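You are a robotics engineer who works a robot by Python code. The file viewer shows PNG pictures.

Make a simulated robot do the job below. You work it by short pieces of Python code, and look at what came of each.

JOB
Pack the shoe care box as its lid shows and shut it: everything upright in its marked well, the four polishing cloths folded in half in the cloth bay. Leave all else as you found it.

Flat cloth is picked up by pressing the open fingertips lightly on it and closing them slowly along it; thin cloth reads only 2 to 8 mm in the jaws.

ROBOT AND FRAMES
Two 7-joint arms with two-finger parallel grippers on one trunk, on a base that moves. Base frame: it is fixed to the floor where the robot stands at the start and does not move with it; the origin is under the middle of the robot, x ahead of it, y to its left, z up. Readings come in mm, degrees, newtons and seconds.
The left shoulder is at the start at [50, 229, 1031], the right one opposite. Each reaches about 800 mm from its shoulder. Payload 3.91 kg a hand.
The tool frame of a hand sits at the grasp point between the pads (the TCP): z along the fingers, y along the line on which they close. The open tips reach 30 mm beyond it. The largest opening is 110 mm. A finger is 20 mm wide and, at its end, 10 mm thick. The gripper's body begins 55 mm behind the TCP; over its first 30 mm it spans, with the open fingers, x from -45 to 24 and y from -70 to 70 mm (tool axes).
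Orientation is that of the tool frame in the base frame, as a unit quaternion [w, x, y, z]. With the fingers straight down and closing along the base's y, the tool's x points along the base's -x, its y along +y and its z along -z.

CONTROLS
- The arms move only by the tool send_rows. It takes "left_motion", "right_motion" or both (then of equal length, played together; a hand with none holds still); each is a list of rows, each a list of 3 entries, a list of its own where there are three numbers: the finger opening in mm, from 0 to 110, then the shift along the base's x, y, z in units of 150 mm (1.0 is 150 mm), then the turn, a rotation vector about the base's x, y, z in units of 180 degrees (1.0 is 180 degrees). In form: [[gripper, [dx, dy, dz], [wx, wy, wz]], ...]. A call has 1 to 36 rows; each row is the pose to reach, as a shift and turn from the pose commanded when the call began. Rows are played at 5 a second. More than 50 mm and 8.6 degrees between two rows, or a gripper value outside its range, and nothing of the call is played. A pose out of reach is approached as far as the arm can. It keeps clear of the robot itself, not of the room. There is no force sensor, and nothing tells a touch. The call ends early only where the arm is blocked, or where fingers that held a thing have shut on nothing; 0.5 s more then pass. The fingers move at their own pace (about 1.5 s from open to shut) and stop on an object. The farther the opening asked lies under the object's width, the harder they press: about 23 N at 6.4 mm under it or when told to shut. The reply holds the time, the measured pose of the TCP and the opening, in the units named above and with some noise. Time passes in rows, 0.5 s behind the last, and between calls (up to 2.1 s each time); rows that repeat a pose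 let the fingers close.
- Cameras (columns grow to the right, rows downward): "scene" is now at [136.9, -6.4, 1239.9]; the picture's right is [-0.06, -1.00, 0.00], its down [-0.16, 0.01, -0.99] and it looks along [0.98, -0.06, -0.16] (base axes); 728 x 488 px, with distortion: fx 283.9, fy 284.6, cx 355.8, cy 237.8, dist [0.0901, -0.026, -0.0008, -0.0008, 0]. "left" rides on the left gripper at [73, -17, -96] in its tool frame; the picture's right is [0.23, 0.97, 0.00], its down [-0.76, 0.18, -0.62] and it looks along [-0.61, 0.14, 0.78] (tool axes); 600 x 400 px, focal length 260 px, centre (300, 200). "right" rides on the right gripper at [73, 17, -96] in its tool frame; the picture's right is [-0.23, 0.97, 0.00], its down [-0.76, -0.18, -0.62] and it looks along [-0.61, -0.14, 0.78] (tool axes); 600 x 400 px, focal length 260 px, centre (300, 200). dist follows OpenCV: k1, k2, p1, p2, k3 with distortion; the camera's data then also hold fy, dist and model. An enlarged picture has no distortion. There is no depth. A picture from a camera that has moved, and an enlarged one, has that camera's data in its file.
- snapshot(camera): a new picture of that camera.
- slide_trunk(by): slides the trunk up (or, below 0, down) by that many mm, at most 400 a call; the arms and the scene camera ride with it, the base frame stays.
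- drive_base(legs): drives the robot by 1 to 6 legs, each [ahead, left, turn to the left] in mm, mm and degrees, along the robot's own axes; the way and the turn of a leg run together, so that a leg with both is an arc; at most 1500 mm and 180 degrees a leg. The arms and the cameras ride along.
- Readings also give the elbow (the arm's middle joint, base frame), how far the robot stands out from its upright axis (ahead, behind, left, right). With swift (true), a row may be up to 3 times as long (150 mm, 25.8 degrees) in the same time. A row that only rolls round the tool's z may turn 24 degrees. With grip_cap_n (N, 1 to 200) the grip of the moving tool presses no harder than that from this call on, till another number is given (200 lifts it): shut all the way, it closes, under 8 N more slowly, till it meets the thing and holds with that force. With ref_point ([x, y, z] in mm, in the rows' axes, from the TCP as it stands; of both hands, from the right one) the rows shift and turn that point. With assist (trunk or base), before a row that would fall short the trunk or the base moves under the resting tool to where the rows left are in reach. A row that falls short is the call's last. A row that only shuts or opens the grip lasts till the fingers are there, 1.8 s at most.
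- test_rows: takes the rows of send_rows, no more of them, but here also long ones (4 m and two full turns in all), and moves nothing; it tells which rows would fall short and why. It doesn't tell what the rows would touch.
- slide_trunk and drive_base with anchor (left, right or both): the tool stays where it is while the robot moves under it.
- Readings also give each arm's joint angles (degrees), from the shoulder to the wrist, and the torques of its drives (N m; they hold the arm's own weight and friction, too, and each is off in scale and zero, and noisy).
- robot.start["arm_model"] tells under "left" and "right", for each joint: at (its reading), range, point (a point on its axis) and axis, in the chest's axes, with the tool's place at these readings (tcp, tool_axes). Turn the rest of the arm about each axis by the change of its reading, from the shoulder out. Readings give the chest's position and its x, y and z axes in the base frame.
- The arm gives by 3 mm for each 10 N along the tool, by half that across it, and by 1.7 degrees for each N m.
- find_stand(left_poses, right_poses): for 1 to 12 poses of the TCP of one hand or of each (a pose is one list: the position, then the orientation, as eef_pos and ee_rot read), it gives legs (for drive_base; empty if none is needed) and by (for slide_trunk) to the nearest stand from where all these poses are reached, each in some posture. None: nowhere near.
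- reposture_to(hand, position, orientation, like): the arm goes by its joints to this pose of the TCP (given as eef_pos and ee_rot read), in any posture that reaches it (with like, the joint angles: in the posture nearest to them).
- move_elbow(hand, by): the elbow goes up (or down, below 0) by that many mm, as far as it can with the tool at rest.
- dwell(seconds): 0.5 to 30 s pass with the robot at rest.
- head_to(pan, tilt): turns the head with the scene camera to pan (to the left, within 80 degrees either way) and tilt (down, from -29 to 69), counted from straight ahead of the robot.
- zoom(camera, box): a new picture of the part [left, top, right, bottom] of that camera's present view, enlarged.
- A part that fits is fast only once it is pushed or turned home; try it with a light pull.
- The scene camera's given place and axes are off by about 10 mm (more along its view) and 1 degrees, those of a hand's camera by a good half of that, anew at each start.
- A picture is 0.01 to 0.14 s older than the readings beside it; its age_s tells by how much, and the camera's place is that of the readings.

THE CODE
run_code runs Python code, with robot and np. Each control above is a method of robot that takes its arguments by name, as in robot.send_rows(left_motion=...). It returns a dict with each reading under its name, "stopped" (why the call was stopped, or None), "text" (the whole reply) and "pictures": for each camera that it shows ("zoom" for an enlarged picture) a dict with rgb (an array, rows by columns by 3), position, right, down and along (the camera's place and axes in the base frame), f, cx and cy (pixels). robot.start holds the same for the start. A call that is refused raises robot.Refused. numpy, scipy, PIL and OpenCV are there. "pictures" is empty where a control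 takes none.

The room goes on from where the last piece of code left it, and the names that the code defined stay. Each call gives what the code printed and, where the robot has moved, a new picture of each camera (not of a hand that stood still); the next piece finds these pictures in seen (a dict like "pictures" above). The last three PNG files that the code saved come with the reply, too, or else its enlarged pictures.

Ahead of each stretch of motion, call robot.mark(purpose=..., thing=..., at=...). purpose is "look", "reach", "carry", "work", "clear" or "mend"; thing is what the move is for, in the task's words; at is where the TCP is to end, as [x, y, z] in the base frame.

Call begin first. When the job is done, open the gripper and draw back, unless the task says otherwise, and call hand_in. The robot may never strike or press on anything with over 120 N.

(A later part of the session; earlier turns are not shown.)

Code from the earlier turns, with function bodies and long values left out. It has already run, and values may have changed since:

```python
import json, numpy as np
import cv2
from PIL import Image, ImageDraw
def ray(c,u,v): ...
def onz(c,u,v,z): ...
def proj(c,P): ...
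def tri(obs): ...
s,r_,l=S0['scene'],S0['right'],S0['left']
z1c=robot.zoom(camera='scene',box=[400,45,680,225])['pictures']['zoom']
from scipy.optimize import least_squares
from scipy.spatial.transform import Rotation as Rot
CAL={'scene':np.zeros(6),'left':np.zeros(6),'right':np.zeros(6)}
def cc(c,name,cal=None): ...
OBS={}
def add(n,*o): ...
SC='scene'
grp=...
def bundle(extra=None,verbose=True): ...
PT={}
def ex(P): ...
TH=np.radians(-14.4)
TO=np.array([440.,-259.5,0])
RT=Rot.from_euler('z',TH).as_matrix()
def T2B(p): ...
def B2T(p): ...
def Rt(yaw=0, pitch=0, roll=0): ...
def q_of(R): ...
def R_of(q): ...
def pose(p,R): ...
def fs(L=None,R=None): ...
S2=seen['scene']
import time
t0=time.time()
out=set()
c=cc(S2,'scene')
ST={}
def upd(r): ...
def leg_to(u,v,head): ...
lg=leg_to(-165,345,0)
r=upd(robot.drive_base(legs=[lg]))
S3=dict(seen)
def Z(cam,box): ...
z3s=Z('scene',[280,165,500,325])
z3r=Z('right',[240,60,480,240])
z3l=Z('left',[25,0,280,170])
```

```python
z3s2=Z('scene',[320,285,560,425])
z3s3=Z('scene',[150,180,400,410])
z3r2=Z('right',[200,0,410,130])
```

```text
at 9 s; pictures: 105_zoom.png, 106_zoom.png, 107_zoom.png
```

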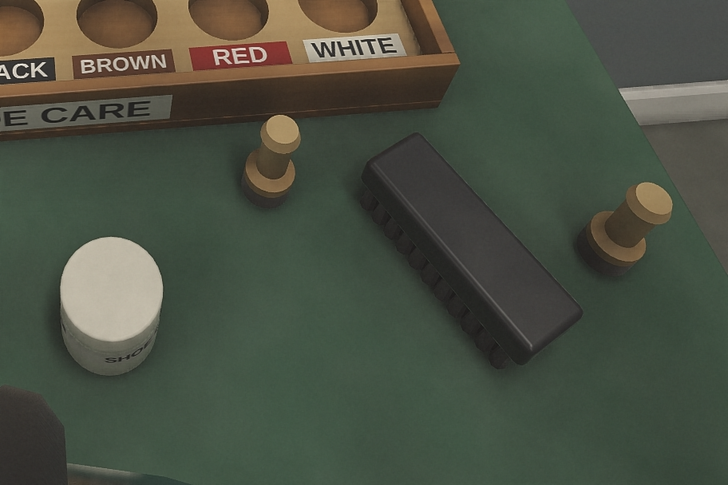

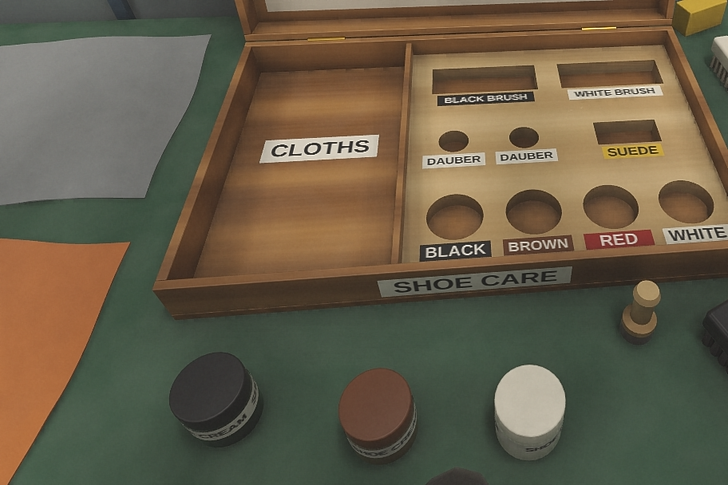

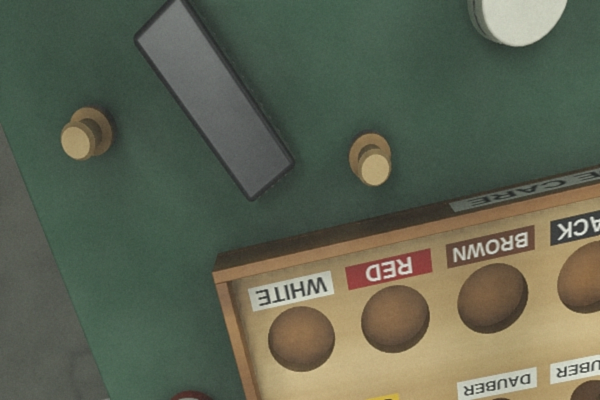

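```python
R_='right';L_='left'
add('jw',(SC,z3s2,111,287),(SC,z3s3,530,400))
add('jbr',(SC,z3s3,376,405))
add('jbk',(SC,z3s3,207,390))
add('jr',(SC,z3s,613,243),(R_,z3r,90,209),(L_,z3l,59,101))
add('d1',(SC,z3s2,283,129),(R_,z3r2,375,170))
add('d2',(SC,z3s2,653,198),(R_,z3r2,76,143))
add('wbk',(SC,z3s,156,352),(R_,z3r,406,82),(L_,z3l,466,124))
add('wbr',(SC,z3s,268,345.5),(R_,z3r,327.5,98.5),(L_,z3l,380,102))
add('wr',(SC,z3s,377,338),(R_,z3r,252,114.5),(L_,z3l,291.5,80))
add('ww',(SC,z3s,484,331.5),(R_,z3r,179,130.5),(L_,z3l,199,57))
add('wd1',(SC,z3s,154,245.5),(L_,z3l,461.5,234))
add('wd2',(SC,z3s,254,240),(R_,z3r,332,189),(L_,z3l,384.5,216))
add('bFRt',(SC,z3s,604,392),(R_,z3r,110,79))
add('bFRb',(SC,z3s,584,433),(R_,z3r,114,63))
add('bFLt',(SC,z3s3,153,291),(R_,S3['right'],552,32))
add('bFLb',(SC,z3s3,175,319))
add('bBRt',(SC,z3s,465,85),(R_,z3r,181,338),(L_,z3l,189,329))
add('bBLt',(SC,z3s3,245,42))
add('o2',(SC,z3s3,130,242),(L_,S3['left'],356,92))
add('o3',(L_,S3['left'],454,122))
add('tFR',(SC,S3['scene'],606,442))
# rectangular wells: F/B, L/R corners
add('sFL',(SC,z3s,358,250.5),(R_,z3r,258.5,191),(L_,z3l,299.5,179))
add('sFR',(SC,z3s,449,245),(R_,z3r,197,201),(L_,z3l,223,161.5))
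add('sBL',(SC,z3s,352,219),(R_,z3r,262,216),(L_,z3l,304,215))
add('sBR',(SC,z3s,439,214.5),(R_,z3r,202,227),(L_,z3l,229,198))
add('wFL',(SC,z3s,305,171),(R_,z3r,290.5,256))
add('wFR',(SC,z3s,451,163),(R_,z3r,190,274),(L_,z3l,213.5,252))
add('wBL',(SC,z3s,300.5,136),(R_,z3r,293,284))
add('wBR',(SC,z3s,439,130),(R_,z3r,196,302),(L_,z3l,222,293))
add('kFL',(SC,z3s,123.5,180),(R_,z3r,421,232),(L_,z3l,481,309))
add('kFR',(SC,z3s,273,172),(R_,z3r,315,251))
add('kBL',(SC,z3s,124.5,143.5),(R_,z3r,420,262),(L_,z3l,478,347))
add('kBR',(SC,z3s,269,137.5),(R_,z3r,317,280))
grp['w']+=['sFL','sFR','sBL','sBR','wFL','wFR','wBL','wBR','kFL','kFR','kBL','kBR']
# suede top corners, brush top centres
add('su1',(SC,z3s,488,66),(R_,z3r,171,374))
add('su2',(SC,z3s,543,46),(R_,z3r,133,394))
add('su3',(SC,z3s,522,32),(R_,z3r,122,376))
grp['su']=['su1','su2','su3']
VP={}
def vkey(cn,c): return (cn,)+tuple(np.round(c['position']/3).astype(int))
def pert(c,e):
    d=dict(c);Q=Rot.from_rotvec(np.radians(e[3:])).as_matrix()
    d['position']=c['position']+e[:3]
    for k in('right','down','along'): d[k]=Q@c[k]
    return d
def bundle(extra=None,verbose=True,show=None):
    names=list(OBS)
    keys=sorted({vkey(o[0],o[1]) for n in names for o in OBS[n]})
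    P0=[PT[n] if n in PT else onz(OBS[n][0][1],OBS[n][0][2],OBS[n][0][3],880) for n in names]
    x0=np.r_[CAL['scene'],CAL['left'],CAL['right'],np.ravel([VP.get(k,np.zeros(6)) for k in keys]),np.ravel(P0)]
    nk=len(keys)
    cams={}
    for i,n in enumerate(names):
        for cn,c,u,v in OBS[n]:
            e=cams.setdefault(id(c),[cn,c,[],[]]); o,d=ray(c,u,v)
            R=np.array([c['right'],c['down'],c['along']]).T; q=np.linalg.solve(R,d)
            e[2].append(i); e[3].append(q[:2]/q[2])
    def f(x,ret=False):
        cal={'scene':x[:6],'left':x[6:12],'right':x[12:18]};vp=dict(zip(keys,x[18:18+6*nk].reshape(-1,6)));PP=x[18+6*nk:].reshape(-1,3);P=dict(zip(names,PP))
        res=[];det={}
        for cn,c,idx,uv in cams.values():
            c2=pert(cc(c,cn,cal),vp[vkey(cn,c)])
            q=(PP[idx]-c2['position'])@np.array([c2['right'],c2['down'],c2['along']]).T
            e=(q[:,:2]/q[:,2:]-np.array(uv))*c['f']
            res+=list(e.ravel()/(0.8+c['f']/1500))
            if ret:
                for i,ee in zip(idx,e): det.setdefault(names[i],[]).append(round(float(np.linalg.norm(ee)),1))
        for g in grp.values():
            g=[n for n in g if n in P]
            zz=np.array([P[n][2] for n in g]); res+=list((zz-zz.mean())/0.5)
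        res+=list(x[:3]/np.array([8,8,15]))+list(x[3:6]/0.8)+list(x[6:9]/4)+list(x[9:12]/.5)+list(x[12:15]/4)+list(x[15:18]/.5)
        for k in keys: res+=list(vp[k][:3]/(1. if k[0]=='scene' else 2.))+list(vp[k][3:]/(0.1 if k[0]=='scene' else 0.2))
        if extra: res+=extra(P)
        if ret: return cal,vp,P,det
        return np.array(res)
    so=least_squares(f,x0,loss='soft_l1',max_nfev=40)
    cal,vp,P,det=f(so.x,True)
    CAL.update(cal);PT.update(P);VP.update(vp)
    if verbose:
        print(cal,so.cost)
        for k in keys: print(k,vp[k])
        for n in (show or names): print(n,B2T(P[n]),det[n])
bundle(ex)
```

```text
{'scene': array([  0.94, -14.77, -21.77,   0.75,   1.29,  -0.7 ]), 'left': array([-0.84,  2.26, -0.18, -0.34, -0.32, -0.71]), 'right': array([-1.62,  1.15, 11.32, -0.06, -0.25, -0.93])} 104.60107526312841
('left', np.int64(105), np.int64(48), np.int64(448)) [ 0.14  0.14  1.35 -0.01 -0.01  0.07]
('left', np.int64(236), np.int64(59), np.int64(481)) [ 0.22 -0.35 -0.82 -0.06 -0.03 -0.04]
('right', np.int64(78), np.int64(-50), np.int64(436)) [ 0.67  0.33 -0.03 -0.05  0.    0.03]
('right', np.int64(186), np.int64(-29), np.int64(470)) [-0.17 -0.98 -0.55 -0.02  0.01  0.  ]
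('scene', np.int64(41), np.int64(13), np.int64(399)) [ 0.24  0.62  0.13 -0.03 -0.    0.04]
('scene', np.int64(46), np.int64(-2), np.int64(413)) [-0.26 -0.37  0.    0.02 -0.04  0.  ]
('scene', np.int64(160), np.int64(26), np.int64(425)) [-0.59  0.01 -0.06 -0.01  0.03 -0.04]
jw [107.94 311.9  897.48] [0.0, 1.9, 0.2, 0.2, 0.7, 0.3]
jbr [113.55 410.39 897.73] [0.9, 0.7, 0.4, 0.5]
jbk [132.77 518.4  897.72] [1.3, 1.3, 1.7, 0.6]
jr [325.17  56.11 897.38] [1.5, 0.6, 0.8, 3.8, 3.2, 0.4, 1.3]
d1 [171.65 220.87 910.52] [1.0, 1.3, 1.2, 1.0, 0.2]
d2 [120.88  54.23 910.57] [0.3, 0.6, 0.3, 0.6, 0.6, 0.7]
wbk [274.93 359.43 875.84] [1.0, 0.3, 0.7, 0.4, 0.7, 0.1, 0.2]
wbr [274.88 291.27 875.86] [0.4, 0.5, 0.3, 0.8, 0.2, 0.3, 0.3]
wr [275.06 223.61 875.85] [0.5, 0.1, 0.3, 0.3, 0.2, 0.2]
ww [275.33 155.41 875.8 ] [0.4, 0.2, 0.4, 0.4, 0.2, 0.2]
wd1 [365.19 359.69 875.8 ] [0.9, 0.6, 0.3, 0.3, 0.3]
wd2 [365.14 291.59 875.79] [0.7, 0.7, 1.4, 0.5, 0.4, 0.1]
bFRt [211.97 108.32 896.03] [0.4, 1.3, 1.8, 0.8, 0.2, 0.8]
bFRb [211.85 108.65 853.06] [1.0, 0.6, 1.9, 0.9, 2.0, 1.7]
bFLt [211.11 578.07 895.57] [0.1, 0.0, 0.4, 0.8, 2.0, 0.4]
bFLb [211.35 578.24 853.01] [0.4, 1.7, 0.3, 0.4]
bBRt [509.83 108.97 895.78] [1.2, 1.0, 2.4, 0.7, 0.6]
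bBLt [509.68 578.75 895.9 ] [1.0, 0.8, 1.2]
tFR [ 11.9   -3.19 852.75] [0.8, 2.0, 2.0, 1.1]
tFL [   7.85 1185.01  852.94] [0.8, 0.6]
o1 [ 37.13 652.89 852.91] [0.4, 0.3, 0.6]
o2 [288.76 638.59 852.85] [0.8, 0.7, 0.1, 1.3, 1.2]
o3 [301.55 887.07 852.88] [0.1, 0.4, 0.7, 0.1]
o4 [ 49.22 899.99 852.9 ] [1.0, 0.8]
sFL [350.61 221.02 875.81] [1.3, 1.8, 0.7]
sFR [350.51 158.67 875.81] [0.4, 0.2, 0.3]
sBL [380.94 220.83 875.79] [0.2, 0.3, 0.5]
sBR [380.8  158.14 875.82] [0.3, 0.1, 0.2]
wFL [435.49 246.07 875.74] [1.3, 1.2]
wFR [435.49 134.92 875.84] [0.3, 0.7, 0.8]
wBL [474.88 244.81 875.84] [0.9, 0.9]
wBR [475.82 134.45 875.79] [0.3, 0.4, 0.7]
kFL [434.41 380.88 875.75] [0.6, 0.9, 0.3]
kFR [435.09 270.95 875.81] [0.0, 0.0]
kBL [475.67 381.01 875.83] [0.4, 2.0, 0.8]
kBR [474.64 270.23 875.88] [1.1, 0.9]
su1 [600.06  54.7  852.35] [3.8, 17.1]
su2 [628.99  -7.44 852.36] [3.4, 18.4]
su3 [611.9   15.85 852.41] [21.8, 10.1]
at 9 s; pictures: none, as the robot has not moved
```

```python
for n in('su1','su2','su3'): OBS.pop(n);PT.pop(n)
grp.pop('su')
def tool(h): return np.array(ST[h+'_eef_pos'],float),R_of(ST[h+'_ee_rot'])
def overlay(c,cn,pts,fn=None,scale=1,lines=(),col=(255,0,0)):
    im=Image.fromarray(c['rgb']); im=im.resize((int(im.width*scale),int(im.height*scale)),Image.LANCZOS);d=ImageDraw.Draw(im);c2=cc(c,cn)
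    for P in pts:
        u,v=(proj(c2,P)+.5)*scale; d.line([u-4,v,u+4,v],fill=col);d.line([u,v-4,u,v+4],fill=col)
    for ln in lines:
        d.line([tuple((proj(c2,P)+.5)*scale) for P in ln],fill=(0,255,255))
    if fn: im.save(fn)
    return im
FZ={}
ims=[]
for h,bx in (('right',[150,140,240,200]),('right',[385,105,475,165]),('left',[140,105,230,165]),('left',[365,155,455,215])):
    c=Z(h,bx);FZ[(h,bx[0])]=c;p,R=tool(h)
    pts=[p+R@[x,y,30] for x in(-10,10) for y in(-55,55,-65,65)]
    ims.append(overlay(c,h,pts))
W=Image.new('RGB',(1200,800))
for i,im in enumerate(ims): W.paste(im,(600*(i%2),400*(i//2)))
W.save('f.png')
```

```text
at 9 s; pictures: f.png
```

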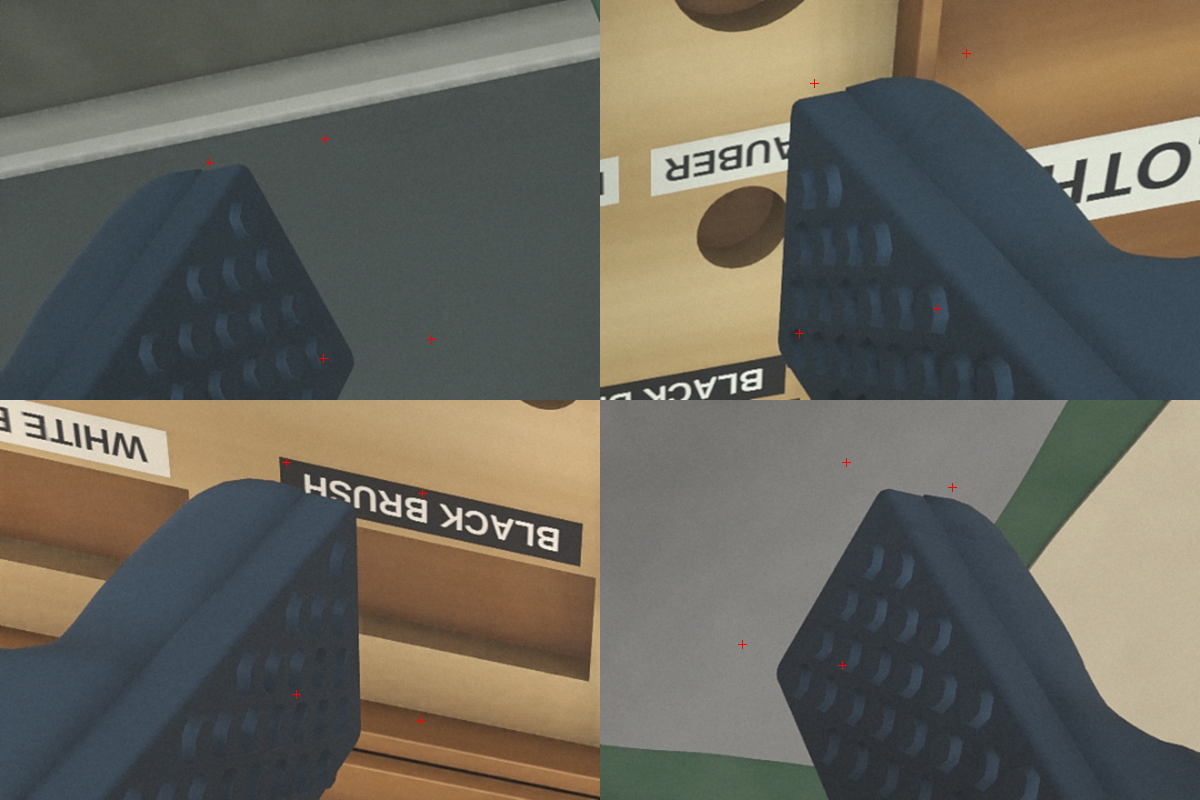

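```python
def totool(c,h):
    p,R=tool(h);d={k:v for k,v in c.items() if k!='rgb'};d['position']=R.T@(c['position']-p)
    for k in('right','down','along'): d[k]=R.T@c[k]
    return d
NOM={}
for h,sg in(('left',-1),('right',1)):
    t=totool(S3[h],h);print(h,t['position'],t['right'],t['down'],t['along']);NOM[h]=t
FO=[('right',totool(FZ[('right',150)],'right'),[((10,-55,30),(245,163)),((-10,-55,30),(356,362))]),
('right',totool(FZ[('right',385)],'right'),[((10,55,30),(192,100)),((-10,55,30),(177,346))]),
('left',totool(FZ[('left',140)],'left'),[((10,-55,30),(357,108)),((-10,-55,30),(362,338))]),
('left',totool(FZ[('left',365)],'left'),[((10,55,30),(284,87)),((-10,55,30),(174,275))])]
def fres(cal,sg=8.):
    res=[]
    for h,c,l in FO:
        c2=cc(c,h,cal)
        for P,uv in l: res+=list((proj(c2,P)-uv)/sg)
    return res
import inspect
src='''
def bundle(extra=None,verbose=True,show=None):
    names=list(OBS)
    keys=sorted({vkey(o[0],o[1]) for n in names for o in OBS[n]})
    P0=[PT[n] if n in PT else onz(OBS[n][0][1],OBS[n][0][2],OBS[n][0][3],880) for n in names]
    x0=np.r_[CAL['scene'],CAL['left'],CAL['right'],np.ravel([VP.get(k,np.zeros(6)) for k in keys]),np.ravel(P0)]
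    nk=len(keys)
    cams={}
    for i,n in enumerate(names):
        for cn,c,u,v in OBS[n]:
            e=cams.setdefault(id(c),[cn,c,[],[]]); o,d=ray(c,u,v)
            R=np.array([c['right'],c['down'],c['along']]).T; q=np.linalg.solve(R,d)
            e[2].append(i); e[3].append(q[:2]/q[2])
    def f(x,ret=False):
        cal={'scene':x[:6],'left':x[6:12],'right':x[12:18]};vp=dict(zip(keys,x[18:18+6*nk].reshape(-1,6)));PP=x[18+6*nk:].reshape(-1,3);P=dict(zip(names,PP))
        res=[];det={}
        for cn,c,idx,uv in cams.values():
            c2=pert(cc(c,cn,cal),vp[vkey(cn,c)])
            q=(PP[idx]-c2['position'])@np.array([c2['right'],c2['down'],c2['along']]).T
            e=(q[:,:2]/q[:,2:]-np.array(uv))*c['f']
            res+=list(e.ravel()/(0.8+c['f']/1500))
            if ret:
                for i,ee in zip(idx,e): det.setdefault(names[i],[]).append(round(float(np.linalg.norm(ee)),1))
        for g in grp.values():
            g=[n for n in g if n in P]
            zz=np.array([P[n][2] for n in g]); res+=list((zz-zz.mean())/0.5)
        res+=list(x[:3]/np.array([8,8,15]))+list(x[3:6]/0.8)+list(x[6:9]/[4,4,7])+list(x[9:12]/.6)+list(x[12:15]/[4,4,7])+list(x[15:18]/.6)
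        for k in keys: res+=list(vp[k][:3]/(1. if k[0]=='scene' else 2.5))+list(vp[k][3:]/(0.1 if k[0]=='scene' else 0.25))
        res+=fres(cal)
        if extra: res+=extra(P)
        if ret: return cal,vp,P,det
        return np.array(res)
    so=least_squares(f,x0,loss='soft_l1',max_nfev=40)
    cal,vp,P,det=f(so.x,True)
    CAL.update(cal);PT.update(P);VP.update(vp)
    if verbose:
        print(cal,so.cost); print('finger',np.array(fres(cal,1)))
        for k in keys: print(k[0],[int(a)*3 for a in k[1:]],vp[k])
        for n in (show or names): print(n,B2T(P[n]),det[n])
'''
exec(src)
bundle(ex)
```

```text
left [ 72.9  -17.41 -96.49] [ 0.23  0.97 -0.  ] [-0.76  0.18 -0.62] [-0.61  0.14  0.78]
right [ 73.02  16.63 -96.57] [-0.23  0.97 -0.  ] [-0.76 -0.18 -0.62] [-0.61 -0.14  0.78]
{'scene': array([ -0.43, -11.55, -16.25,   0.63,   1.35,  -0.67]), 'left': array([ 0.16, -0.72,  9.37, -0.23, -0.43, -0.64]), 'right': array([ 2.57, -1.22, 16.82, -0.01, -0.34, -0.97])} 49.58230730151176
finger [-1.25 -3.14  4.44  3.43 -0.84 -6.81  0.72  7.53  3.12 -9.27  2.04  3.61 -1.77 -0.73 -4.05  3.51]
left [315, 144, 1344] [ 0.1  -0.06  4.27 -0.01 -0.03  0.11]
left [708, 177, 1443] [-0.57 -0.11  0.38 -0.13 -0.01  0.01]
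right [234, -150, 1308] [ 0.96 -0.38  0.03 -0.09  0.02 -0.03]
right [558, -87, 1410] [-0.98 -1.73 -1.23 -0.07  0.04  0.02]
scene [123, 39, 1197] [ 1.04  0.43  0.26 -0.01 -0.04  0.01]
scene [138, -6, 1239] [-1.19 -0.17 -0.56  0.02  0.01  0.02]
scene [480, 78, 1275] [ 0.12  0.09  0.01 -0.01  0.02 -0.03]
jw [109.1  313.24 892.13] [0.4, 1.9, 0.3, 0.2, 0.7, 0.3]
jbr [114.8  411.46 892.35] [1.2, 0.6, 0.5, 0.6]
jbk [134.05 519.1  892.34] [1.4, 1.1, 1.8, 0.6]
jr [325.53  57.91 891.96] [1.2, 0.6, 0.7, 3.9, 3.4, 0.6, 1.1]
d1 [172.46 222.41 905.25] [1.0, 1.4, 1.2, 1.0, 0.2]
d2 [121.82  56.25 905.33] [0.5, 0.6, 0.4, 0.7, 0.5, 0.8]
wbk [275.52 360.41 870.32] [1.0, 0.2, 0.6, 0.4, 0.8, 0.1, 0.2]
wbr [275.45 292.47 870.35] [0.3, 0.4, 0.3, 0.9, 0.2, 0.4, 0.3]
wr [275.62 225.01 870.34] [0.5, 0.0, 0.4, 0.3, 0.2, 0.2]
ww [275.88 156.97 870.3 ] [0.4, 0.2, 0.6, 0.5, 0.3, 0.2]
wd1 [365.38 360.55 870.28] [1.1, 0.6, 0.2, 0.3, 0.3]
wd2 [365.3  292.7  870.27] [0.8, 0.6, 1.4, 0.4, 0.4, 0.1]
bFRt [212.73 110.06 890.51] [0.6, 1.4, 1.7, 0.8, 0.2, 0.8]
bFRb [212.56 110.35 847.68] [0.9, 0.7, 2.0, 0.9, 1.9, 1.7]
bFLt [212.07 578.42 890.02] [0.2, 0.1, 0.4, 0.5, 2.0, 0.2]
bFLb [212.32 578.61 847.63] [0.4, 1.6, 0.2, 0.3]
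bBRt [509.38 110.53 890.18] [0.8, 0.8, 2.6, 0.7, 0.5]
bBLt [509.35 578.69 890.29] [1.5, 0.8, 1.1]
tFR [ 12.98  -1.15 847.38] [0.7, 2.1, 1.9, 1.0]
tFL [   9.84 1182.58  847.56] [0.8, 0.7]
o1 [ 38.83 653.43 847.52] [0.3, 0.3, 0.5]
o2 [289.4  638.52 847.46] [0.7, 0.6, 0.1, 1.3, 1.1]
o3 [302.01 885.38 847.48] [0.2, 0.4, 0.7, 0.4]
o4 [ 51.02 899.57 847.52] [1.1, 0.8]
sFL [350.82 222.41 870.29] [1.2, 1.8, 0.7]
sFR [350.73 160.21 870.29] [0.4, 0.0, 0.3]
sBL [381.03 222.18 870.28] [0.2, 0.3, 0.5]
sBR [380.89 159.68 870.3 ] [0.3, 0.2, 0.3]
wFL [435.34 247.3  870.22] [1.3, 1.2]
wFR [435.29 136.52 870.32] [0.2, 0.9, 0.8]
wBL [474.51 246.03 870.32] [0.8, 0.7]
wBR [475.45 136.03 870.27] [0.2, 0.5, 0.7]
kFL [434.21 381.61 870.24] [0.6, 0.9, 0.3]
kFR [434.92 272.11 870.3 ] [0.1, 0.1]
kBL [475.23 381.7  870.32] [0.4, 2.0, 0.8]
kBR [474.28 271.37 870.36] [1.1, 0.9]
at 9 s; pictures: none, as the robot has not moved
```

```python
from scipy.spatial.transform import Slerp
CMD={}
def sync(hs=('left','right')):
    for h in hs:
        p,R=tool(h); CMD[h]=[B2T(p),R,CMD[h][2] if h in CMD else 110.]
sync()
def dense(h,wps,blend=30.):
    # wps: list of (p_table|None, R|None, grip|None); returns dense samples with rounded corners
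    P=[np.array(CMD[h][0],float)];Rs=[CMD[h][1]];G=[CMD[h][2]]
    for w in wps:
        P.append(P[-1] if w[0] is None else np.array(w[0],float));Rs.append(Rs[-1] if w[1] is None else w[1]);G.append(G[-1] if w[2] is None else w[2])
    n=len(P)-1;sl=Slerp(np.arange(n+1),Rot.from_matrix(np.array(Rs)))
    t=np.linspace(0,n,n*100+1);P=np.array(P)
    X=np.array([np.interp(t,np.arange(n+1),P[:,k]) for k in range(3)]).T
    for i in range(1,n):
        l0=np.linalg.norm(P[i]-P[i-1]);l1=np.linalg.norm(P[i+1]-P[i])
        if min(l0,l1)<1: continue
        b=min(blend,.45*l0,.45*l1);a0=b/l0;a1=b/l1
        A=P[i]+(P[i-1]-P[i])*a0;B=P[i]+(P[i+1]-P[i])*a1
        m=(t>=i-a0)&(t<=i+a1);tt=t[m];s=np.where(tt<i,.5*(tt-i+a0)/a0,.5+.5*(tt-i)/a1)[:,None]
        X[m]=(1-s)**2*A+2*s*(1-s)*P[i]+s*s*B
    return t,X,sl(t),np.interp(t,np.arange(n+1),G)
def plan(W,v=42.,w=7.5,blend=30.,vend=None,nmin=1):
    D={h:dense(h,W[h],blend) for h in W}
    c=0
    for h,(t,X,Q,G) in D.items():
        dl=np.linalg.norm(np.diff(X,axis=0),axis=1);da=np.degrees((Q[1:]*Q[:-1].inv()).magnitude())
        c=np.maximum(c,np.maximum(dl/v,da/w))
    s=np.r_[0,np.cumsum(c+1e-6)];S=s[-1]
    ra=min(2.,S) # ramp rows
    N=max(nmin,int(np.ceil(S+ra)))
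    k=np.arange(N)+.5;sp=np.minimum(1,np.minimum(k/max(ra,.6),(N-k)/max(ra,.6)));ss=np.cumsum(sp)/sp.sum()*S
    out={}
    for h,(t,X,Q,G) in D.items():
        idx=np.interp(ss,s,np.arange(len(s)));sl=Slerp(np.arange(len(s)),Q)
        out[h]=[(np.array([np.interp(i,np.arange(len(s)),X[:,k]) for k in range(3)]),sl(i).as_matrix(),float(np.interp(i,np.arange(len(s)),G))) for i in idx]
    return out
def rows_of(h,L):
    p0,R0,_=CMD[h]
    return [[round(float(g),1),[float(a) for a in RT@(p-p0)/150],[float(a) for a in Rot.from_matrix(R@R0.T).as_rotvec()/np.pi]] for p,R,g in L]
def test(PL):
    if len(next(iter(PL.values())))>36:
        PL={h:L[::-2][::-1] for h,L in PL.items()}
    r=robot.test_rows(**{h+'_motion':rows_of(h,L) for h,L in PL.items()});return r['text']
def status(hs):
    for h in hs:
        p,R=tool(h);print(h,'at',B2T(p),'err',B2T(p)-CMD[h][0],'ang',round(np.degrees(Rot.from_matrix(R@CMD[h][1].T).magnitude()),1),'open',ST[h+'_opening'],'elbow',B2T(ST[h+'_elbow']).round(),'J',ST[h+'_joint angles'])
def play(PL,quiet=False,**kw):
    n=len(next(iter(PL.values())))
    for a in range(0,n,36):
        r=upd(robot.send_rows(**{h+'_motion':rows_of(h,L[a:a+36]) for h,L in PL.items()},**kw))
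        for h,L in PL.items(): CMD[h]=list(L[a:a+36][-1])
        if r['stopped']:
            print('STOPPED',r['stopped']);print(r['text']);status(PL);sync(list(PL));raise RuntimeError('stopped')
    if not quiet: status(PL)
    return r
def mv(h,wps,v=42.,w=7.5,blend=30.,quiet=False,nmin=1,**kw): return play(plan({h:wps},v,w,blend,nmin=nmin),quiet,**kw)
def grip(h,g,n=1,**kw): return play({h:[(CMD[h][0],CMD[h][1],g)]*n},**kw)
def mark(purpose,thing,p): robot.mark(purpose=purpose,thing=thing,at=[round(float(a),1) for a in T2B(p)])
print(CMD['right'][0],CMD['left'][0])
for yaw in(-60,-30,0,30,60,90):
    PL=plan({'right':[([122,56,1000],Rt(yaw),60),([122,56,912],None,None)]});print(yaw,len(PL['right']),test(PL))
```

```text
[ 142.71  180.46 1312.3 ] [ 223.18  505.59 1345.9 ]
-60 13 every row is in reach
-30 13 every row is in reach
0 13 every row is in reach
30 13 every row is in reach
60 13 right hand would fall short: row 10, 11, 12, 13 (row 10: joint 6, 7 at its end (1 is at the shoulder); short by 25.0 mm and 4.0 degrees; another posture of the arm reaches the last pose; with assist the robot looks for a place from which the rows are in reach)
90 17 right hand would fall short: row 11, 12, 13, 14, 15, 16, 17 (row 11: joint 6, 7 at its end (1 is at the shoulder); short by 21.0 mm and 6.0 degrees; another posture of the arm reaches the last pose; with assist the robot looks for a place from which the rows are in reach)
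at 9 s; pictures: scene
```

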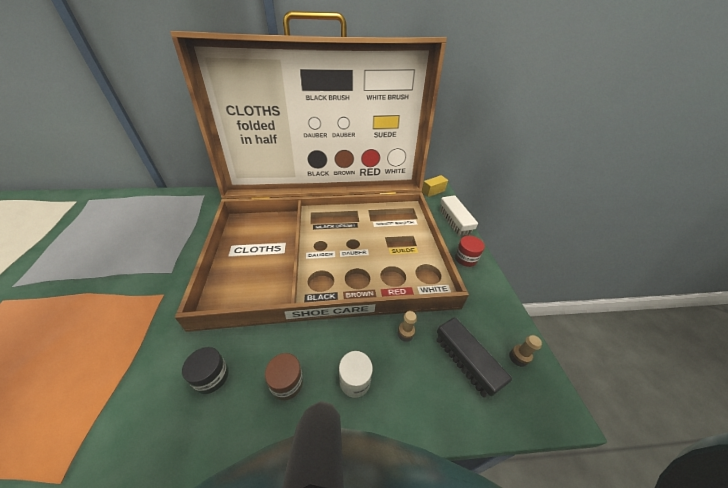

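```python
def C(c,cn):
    c2=cc(c,cn);k=vkey(cn,c)
    return pert(c2,VP[k]) if k in VP else c2
def TZ(c,cn,u,v,z): return B2T(onz(C(c,cn),u,v,z))
def TR(*o):
    P,e=tri([(C(c,cn),u,v) for cn,c,u,v in o]);return B2T(P),e
print('bb',TR((SC,z3s2,416,133),(R_,z3r2,253,201)),TR((SC,z3s2,365,164),(R_,z3r2,296,161)),TR((SC,z3s2,585,311),(R_,z3r2,134,40)))
for uv in((176,-3),(134,40),(253,201),(296,161)): print(TZ(z3r2,R_,*uv,884))
print('wb',TR((SC,z3s,521,99),(L_,z3l,141,301),(R_,z3r,138,333)),TR((SC,z3s,563,93),(L_,z3l,98,297),(R_,z3r,111,342)),TR((SC,z3s,631,176),(L_,z3l,41,176),(R_,z3r,71,264)),TR((SC,z3s,585,188),(L_,z3l,92,178),(R_,z3r,98,253)))
for uv in((488,66),(543,46),(522,32),(469,51)): print('su top',TZ(z3s,SC,*uv,877))
for uv in((482,96),(534,76)): print('su bot',TZ(z3s,SC,*uv,848))
s3=S3['scene']
print('lid TL',TR((SC,s3,172,31),(SC,s,284,213),(SC,z1c,108,76)),'TR',TR((SC,s3,446,38),(SC,s,424,217),(SC,z1c,664,103)))
print('handle',TR((SC,s3,316,15),(SC,s,352,207),(SC,z1c,357,57)))
a=Z('scene',[410,165,470,205]);b=Z('right',[265,205,325,245]);c=Z('scene',[150,0,470,215])
```

```text
bb (array([177.49, 146.02, 882.52]), [0.3, 0.3]) (array([162.  , 177.69, 882.51]), [0.5, 0.5]) (array([ 82.85, 100.89, 883.86]), [0.3, 0.3])
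[ 69.96 129.99 884.  ]
[ 83.12 101.13 884.  ]
[177.45 146.37 884.  ]
[161.41 177.41 884.  ]
wb (array([498.38,  63.1 , 879.35]), [0.9, 1.9, 1.8]) (array([500.08,  28.99, 884.17]), [1.0, 1.5, 2.3]) (array([390.01,  18.5 , 887.17]), [2.0, 1.5, 3.3]) (array([388.24,  49.59, 877.13]), [3.8, 2.4, 4.0])
su top [550.06  75.69 877.  ]
su top [577.13  18.06 877.  ]
su top [600.42  29.62 877.  ]
su top [573.48  85.83 877.  ]
su bot [546.9   75.83 848.  ]
su bot [573.37  20.18 848.  ]
lid TL (array([ 567.41,  579.89, 1183.5 ]), [3.1, 1.7, 2.0]) TR (array([ 572.79,  108.04, 1182.49]), [0.8, 3.0, 3.1])
handle (array([ 577.25,  342.84, 1209.66]), [2.0, 1.2, 1.3])
at 9 s; pictures: 119_zoom.png, 120_zoom.png, 121_zoom.png
```

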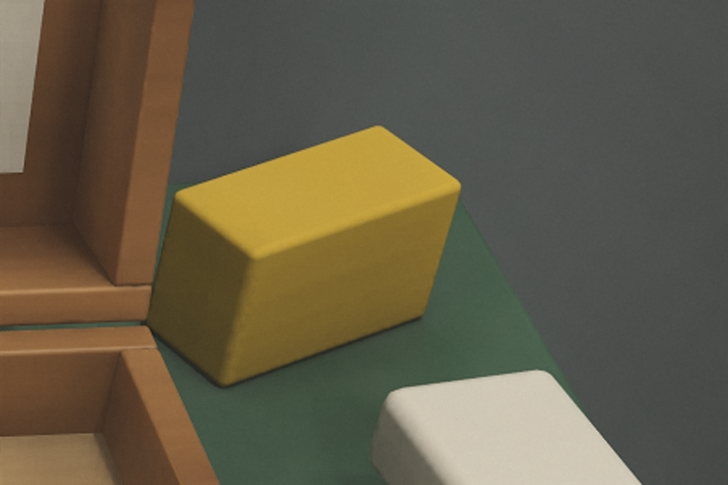

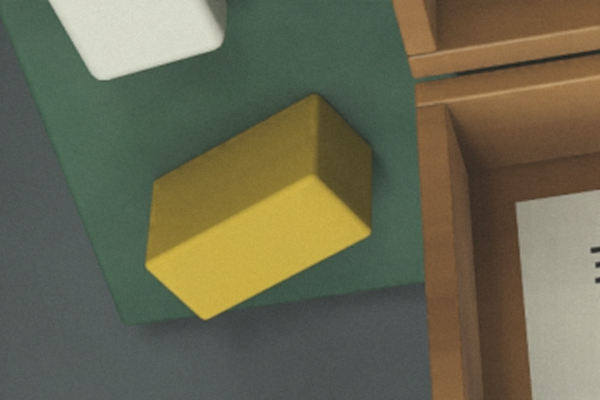

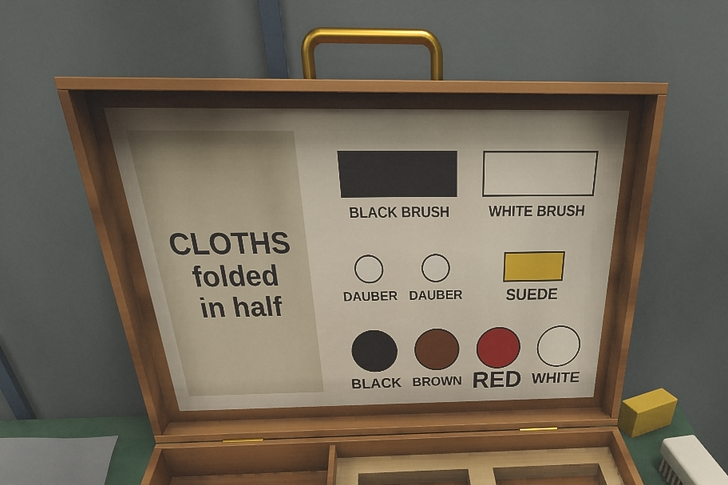

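```python
zsu_s,zsu_r=a,b
mark('reach','dauber',[122,56,910])
r=mv('right',[([122,56,1060],Rt(-15),50),([122,56,965],None,46)])
c=Z('right',[200,50,380,170])
overlay(c,'right',[PT['d2'],T2B(B2T(PT['d2'])*[1,1,0]+[0,0,847.5])],'f.png')
```

```text
right at [121.93  56.29 964.8 ] err [-0.07  0.29 -0.2 ] ang 0.1 open 46.2 elbow [ -57. -186. 1163.] J [126.4, 80.7, -122.7, 139.9, -83.8, 87.9, -107.7]
at 11 s; pictures: scene, right, f.png
```

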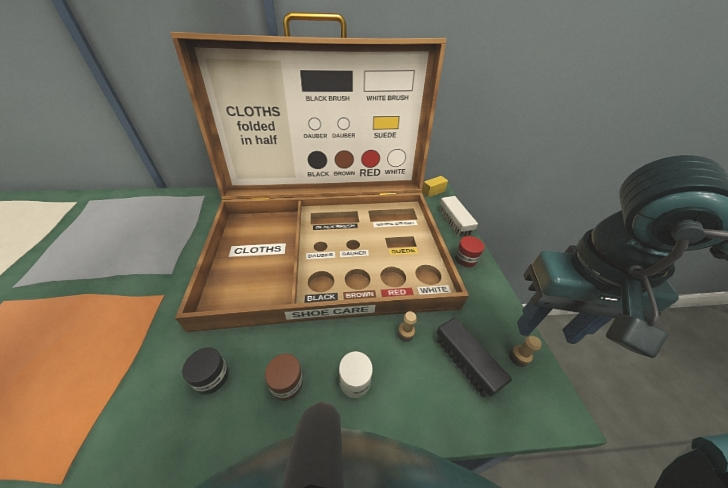

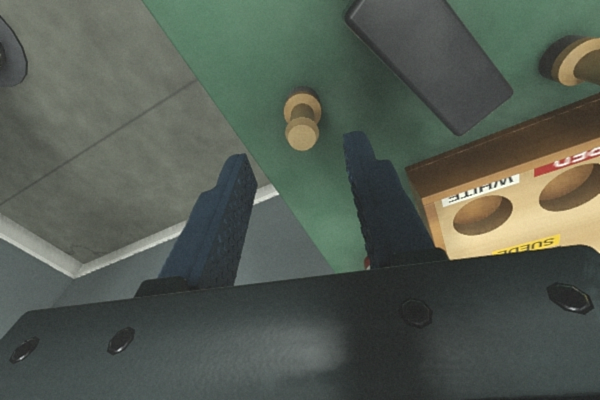

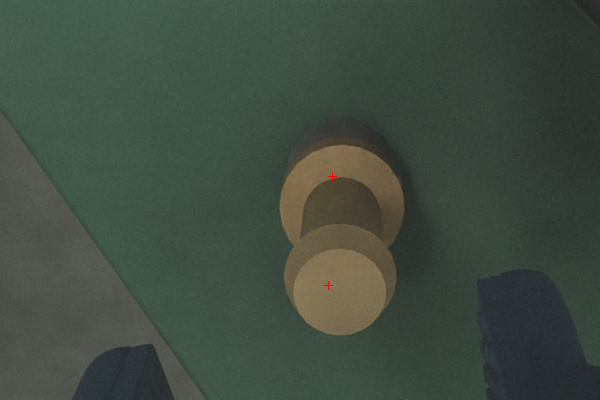

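```python
z4=c;S4=dict(seen)
z4f=Z('right',[215,110,380,220]);z4b=Z('right',[390,130,600,270]);z4s=Z('scene',[490,270,640,370])
p,R=tool('right');g=ST['right_opening']/2
pts=[p+R@[x,y,30] for x in(-10,10) for y in(-g,g)]
overlay(z4f,'right',pts,'a.png',1.5);overlay(z4b,'right',[PT[n] for n in('ww','wr','bFRt','bFRb')],'b.png',1.5);overlay(z4s,'scene',pts+[PT['d2']],'c.png',1.5)
```

```text
at 11 s; pictures: a.png, b.png, c.png
```

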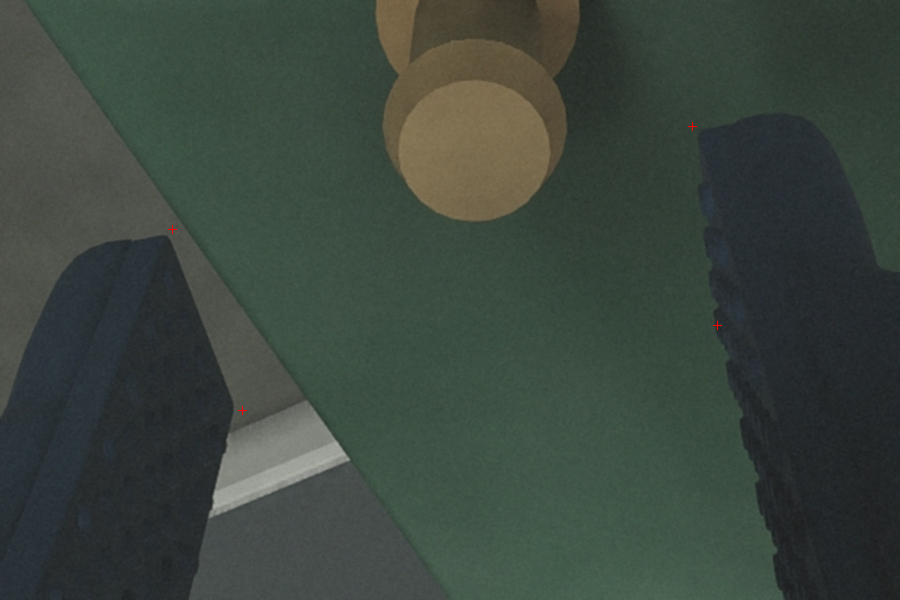

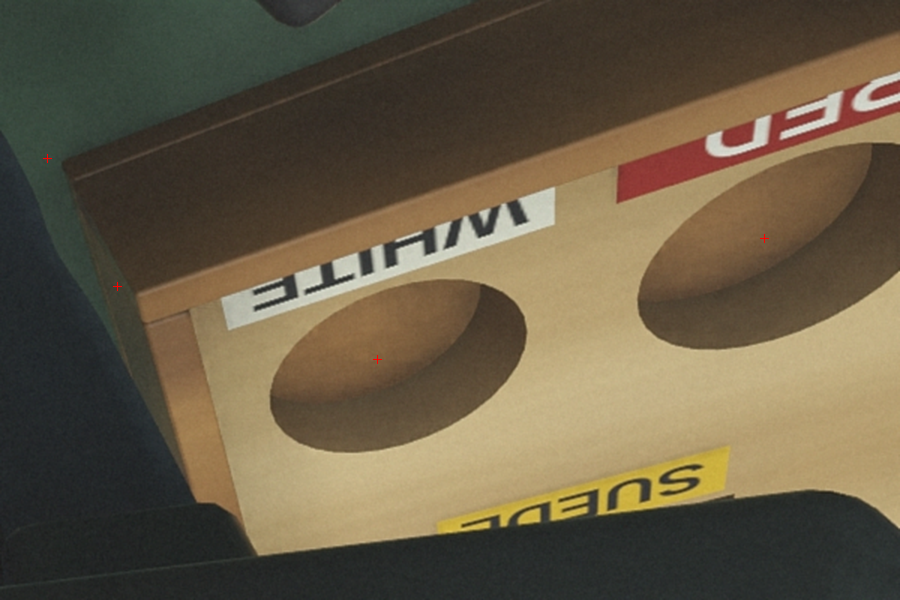

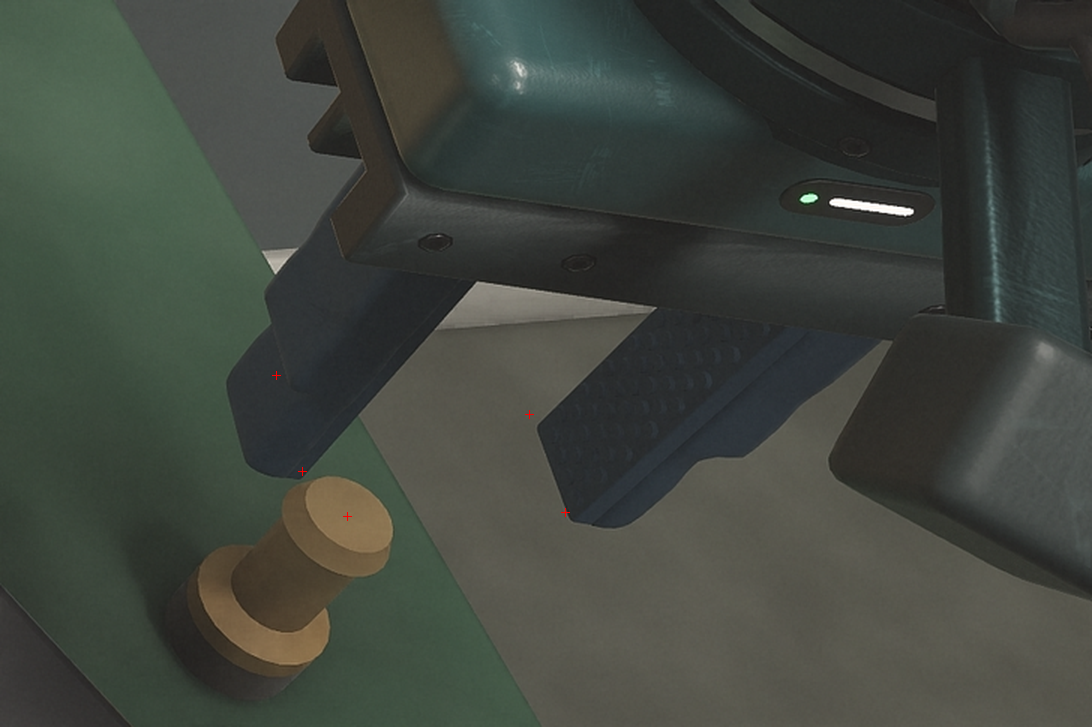

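```python
FO=[(h,c,[((P[0],np.sign(P[1])*55.9,P[2]),uv) for P,uv in l]) for h,c,l in FO]
FO.append(('right',totool(z4f,'right'),[((10,-g-.8,30),(168/1.5,235/1.5)),((-10,-g-.8,30),(234/1.5,406/1.5)),((10,g+.8,30),(698/1.5,130/1.5))]))
add('d2',(R_,z4,339.5,292),(SC,z4s,342/1.5,514/1.5))
add('bFRt',(R_,z4b,137/1.5,294/1.5));add('bFRb',(R_,z4b,62/1.5,162/1.5))
add('ww',(R_,z4b,393/1.5,367/1.5))
bundle(ex,show=['d1','d2','jw','jbr','jbk','jr','ww','wr','wbr','wbk','wd1','wd2','bFRt','bFRb','bBLt'])
def ortho(c,cn,z,u0,u1,v0,v1,s=4.,step=10,marks=(),circ=(),polys=(),c2=None):
    c2=c2 or C(c,cn)
    uu=u1-(np.arange(int((u1-u0)*s))+.5)/s;vv=v1-(np.arange(int((v1-v0)*s))+.5)/s
    V,U=np.meshgrid(vv,uu);P=np.stack([U,V,np.full_like(U,z)],-1)@RT.T+TO
    q=(P-c2['position'])@np.array([c2['right'],c2['down'],c2['along']]).T
    x=q[...,0]/q[...,2];y=q[...,1]/q[...,2]
    if c2.get('dist') is not None:
        k1,k2,p1,p2,k3=c2['dist'];r2=x*x+y*y;f=1+k1*r2+k2*r2*r2
        x,y=x*f+2*p1*x*y+p2*(r2+2*x*x),y*f+p1*(r2+2*y*y)+2*p2*x*y
    im=cv2.remap(c['rgb'],(c2['cx']+c2['f']*x).astype('f4'),(c2['cy']+c2.get('fy',c2['f'])*y).astype('f4'),cv2.INTER_CUBIC)
    im=Image.fromarray(im);d=ImageDraw.Draw(im,'RGBA');px=lambda u,v:((v1-v)*s,(u1-u)*s)
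    if step:
        for u in range(int(np.ceil(u0/step))*step,int(u1)+1,step): d.line([px(u,v0),px(u,v1)],fill=(255,255,255,45));d.text((2,px(u,v0)[1]-10),str(u),fill=(255,255,0))
        for v in range(int(np.ceil(v0/step))*step,int(v1)+1,step): d.line([px(u0,v),px(u1,v)],fill=(255,255,255,45));d.text((px(u0,v)[0]+1,2),str(v),fill=(255,255,0))
    for m in marks:
        x,y=px(m[0],m[1]);d.line([x-5,y,x+5,y],fill=(255,0,0));d.line([x,y-5,x,y+5],fill=(255,0,0))
    for u,v,r in circ:
        x,y=px(u,v);d.ellipse([x-r*s,y-r*s,x+r*s,y+r*s],outline=(0,255,255))
    for pl in polys: d.line([px(a[0],a[1]) for a in list(pl)+[pl[0]]],fill=(0,255,255))
    return im
def cat(ims,fn='f.png'):
    W=Image.new('RGB',(sum(i.width for i in ims),max(i.height for i in ims)));x=0
    for i in ims: W.paste(i,(x,0));x+=i.width
    W.save(fn)
PTt=lambda n:B2T(PT[n])
ww=PTt('ww');d2=PTt('d2')
cat([ortho(z4b,R_,ww[2],235,315,115,195,6,circ=[(ww[0],ww[1],25)]),ortho(z4,R_,d2[2],100,145,35,80,10,circ=[(d2[0],d2[1],8)])])
```

```text
{'scene': array([ -0.39, -12.46, -17.81,   0.68,   1.32,  -0.69]), 'left': array([ 0.04, -0.54,  7.2 , -0.28, -0.38, -0.66]), 'right': array([ 2.58, -1.11, 14.9 , -0.07, -0.33, -0.98])} 49.62523373125349
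finger [-1.62 -1.24  2.49  2.15  0.4  -4.38  1.85  6.03  2.9  -7.68  1.66  1.41 -2.34  1.18 -3.07  2.19 -0.38 -2.29  1.82  1.92 -0.7  -1.93]
left [315, 144, 1344] [ 0.43  0.17  4.19 -0.01 -0.04  0.13]
left [708, 177, 1443] [-0.31  0.17  0.66 -0.12 -0.03  0.02]
right [234, -150, 1308] [ 1.39 -0.37 -0.01 -0.1   0.01 -0.02]
right [516, -186, 1062] [-0.74 -1.69 -2.09 -0.04  0.02 -0.05]
right [558, -87, 1410] [-0.64 -1.85 -1.06 -0.05  0.03  0.04]
scene [123, 39, 1197] [ 1.26  0.58  0.22 -0.02 -0.05  0.03]
scene [138, -6, 1239] [-0.58 -0.12 -0.38  0.02 -0.01  0.03]
scene [480, 78, 1275] [ 0.05  0.24  0.07  0.    0.02 -0.02]
scene [480, 78, 1278] [-0.36 -0.16  0.05 -0.01  0.02 -0.02]
d1 [172.38 222.82 906.99] [1.0, 1.3, 1.2, 1.1, 0.2]
d2 [121.92  56.49 907.03] [0.5, 0.6, 0.4, 0.7, 0.4, 0.7, 0.2, 0.3]
jw [108.87 313.61 893.97] [0.3, 1.9, 0.4, 0.2, 0.7, 0.2]
jbr [114.51 411.87 894.2 ] [1.1, 0.6, 0.5, 0.6]
jbk [133.7  519.58 894.19] [1.4, 1.1, 1.8, 0.6]
jr [325.67  58.39 893.81] [1.3, 0.6, 0.6, 3.9, 3.4, 0.6, 1.1]
ww [275.98 157.35 872.18] [0.5, 0.1, 0.5, 0.7, 0.4, 0.0, 0.3]
wr [275.56 225.51 872.27] [0.4, 0.0, 0.4, 0.3, 0.3, 0.2]
wbr [275.35 292.98 872.28] [0.3, 0.4, 0.3, 0.9, 0.1, 0.3, 0.3]
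wbk [275.36 360.95 872.26] [0.9, 0.2, 0.6, 0.4, 0.8, 0.1, 0.2]
wd1 [365.3  361.16 872.22] [1.0, 0.7, 0.2, 0.3, 0.3]
wd2 [365.27 293.29 872.21] [0.7, 0.7, 1.4, 0.4, 0.4, 0.1]
bFRt [212.44 110.78 892.82] [0.4, 1.2, 2.1, 0.7, 0.2, 0.5, 0.6]
bFRb [212.17 110.91 849.65] [0.7, 0.8, 2.1, 0.9, 2.1, 1.2, 0.4]
bBLt [509.01 579.4  892.52] [1.4, 0.7, 1.2]
at 11 s; pictures: f.png
```

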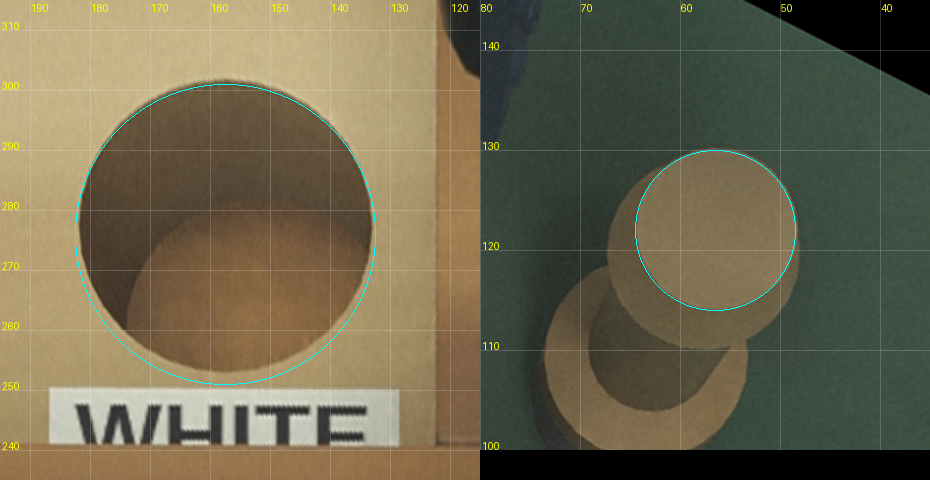

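```python
def told(cn,c,u,v,z): return B2T(onz(cc(c,cn),u,v,z))
pd=told(R_,z4,339.5,292,909);print(pd)
mv('right',[([pd[0],pd[1],916],None,40)],v=30)
grip('right',0)
c=Z('right',[220,120,400,240])
mark('carry','dauber',[365.3,293.3,922])
r=mv('right',[([pd[0],pd[1],985],None,None),([365.3,293.3,990],Rt(-15),None),([365.3,293.3,952],None,None)])
z5=Z('right',[220,70,400,250]);z5s=Z('scene',[300,190,405,260]);S5=dict(seen)
```

```text
[122.32  58.41 909.  ]
right at [122.28  58.14 916.4 ] err [-0.04 -0.28  0.4 ] ang 0.3 open 40.8 elbow [ -49. -186. 1151.] J [115.3, 80.3, -123.1, 140.1, -93.7, 81.5, -106.2]
right at [122.28  58.14 916.3 ] err [-0.04 -0.28  0.3 ] ang 0.3 open 18.0 elbow [ -49. -186. 1151.] J [115.4, 80.3, -123.1, 140.2, -93.7, 81.4, -106.2]
right at [366.02 293.86 952.2 ] err [0.72 0.56 0.2 ] ang 0.2 open 18.0 elbow [ 183.   60. 1193.] J [102.7, 14.1, -108.4, 73.6, -73.6, 79.0, -109.2]
at 16 s; pictures: scene, right, 130_zoom.png, 132_zoom.png, 133_zoom.png
```

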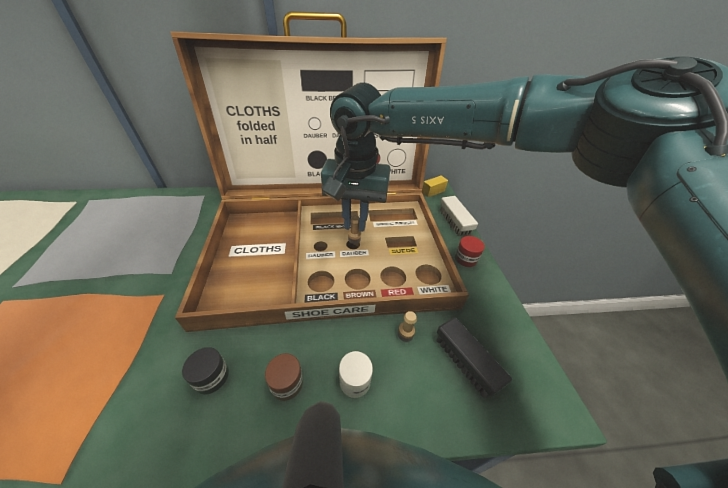

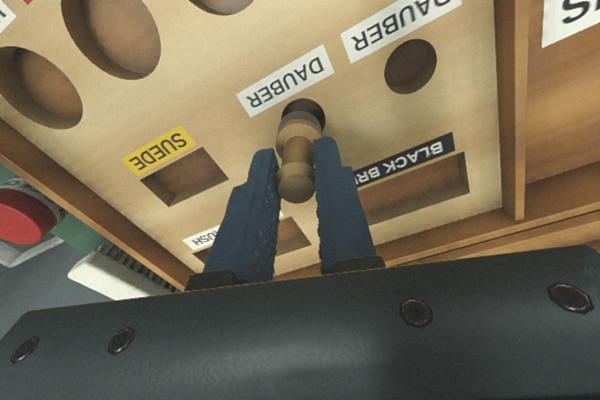

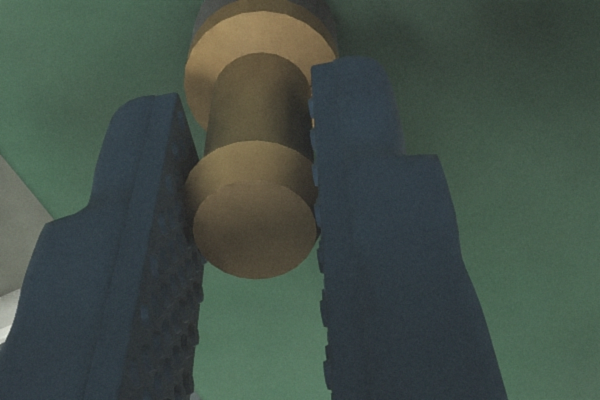

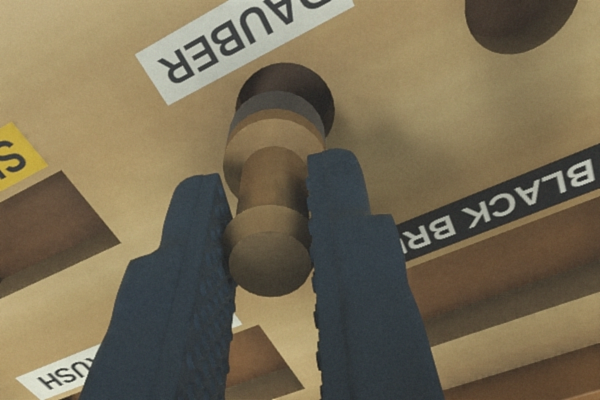

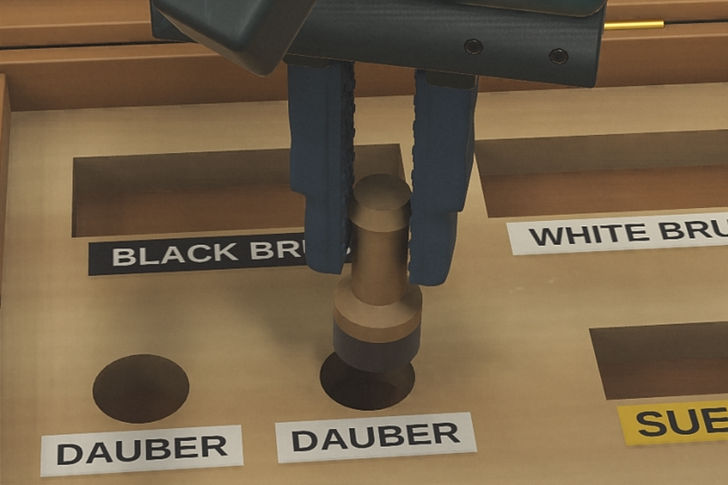

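```python
r5=S5['right']
z5b=Z('right',[120,100,300,220]);z5c=Z('right',[330,20,540,230])
def up(c,s): return Image.fromarray(c['rgb']).resize((int(c['rgb'].shape[1]*s),int(c['rgb'].shape[0]*s)),Image.LANCZOS)
cat([overlay(z5b,R_,[PT[n] for n in('sFL','sFR','sBL','sBR')]),overlay(z5c,R_,[PT[n] for n in('wd1','kFL','kBL')])],'a.png')
w=PTt('wd2')
cat([ortho(z5,R_,872.2,340,390,268,318,9,circ=[(w[0],w[1],14)]),ortho(z5,R_,887,340,390,268,318,9,circ=[(w[0],w[1],13)])],'b.png')
cat([ortho(z5s,SC,872.2,340,390,268,318,9,circ=[(w[0],w[1],14)]),ortho(z5s,SC,885,340,390,268,318,9,circ=[(w[0],w[1],13)])],'c.png')
```

```text
at 16 s; pictures: a.png, b.png, c.png
```

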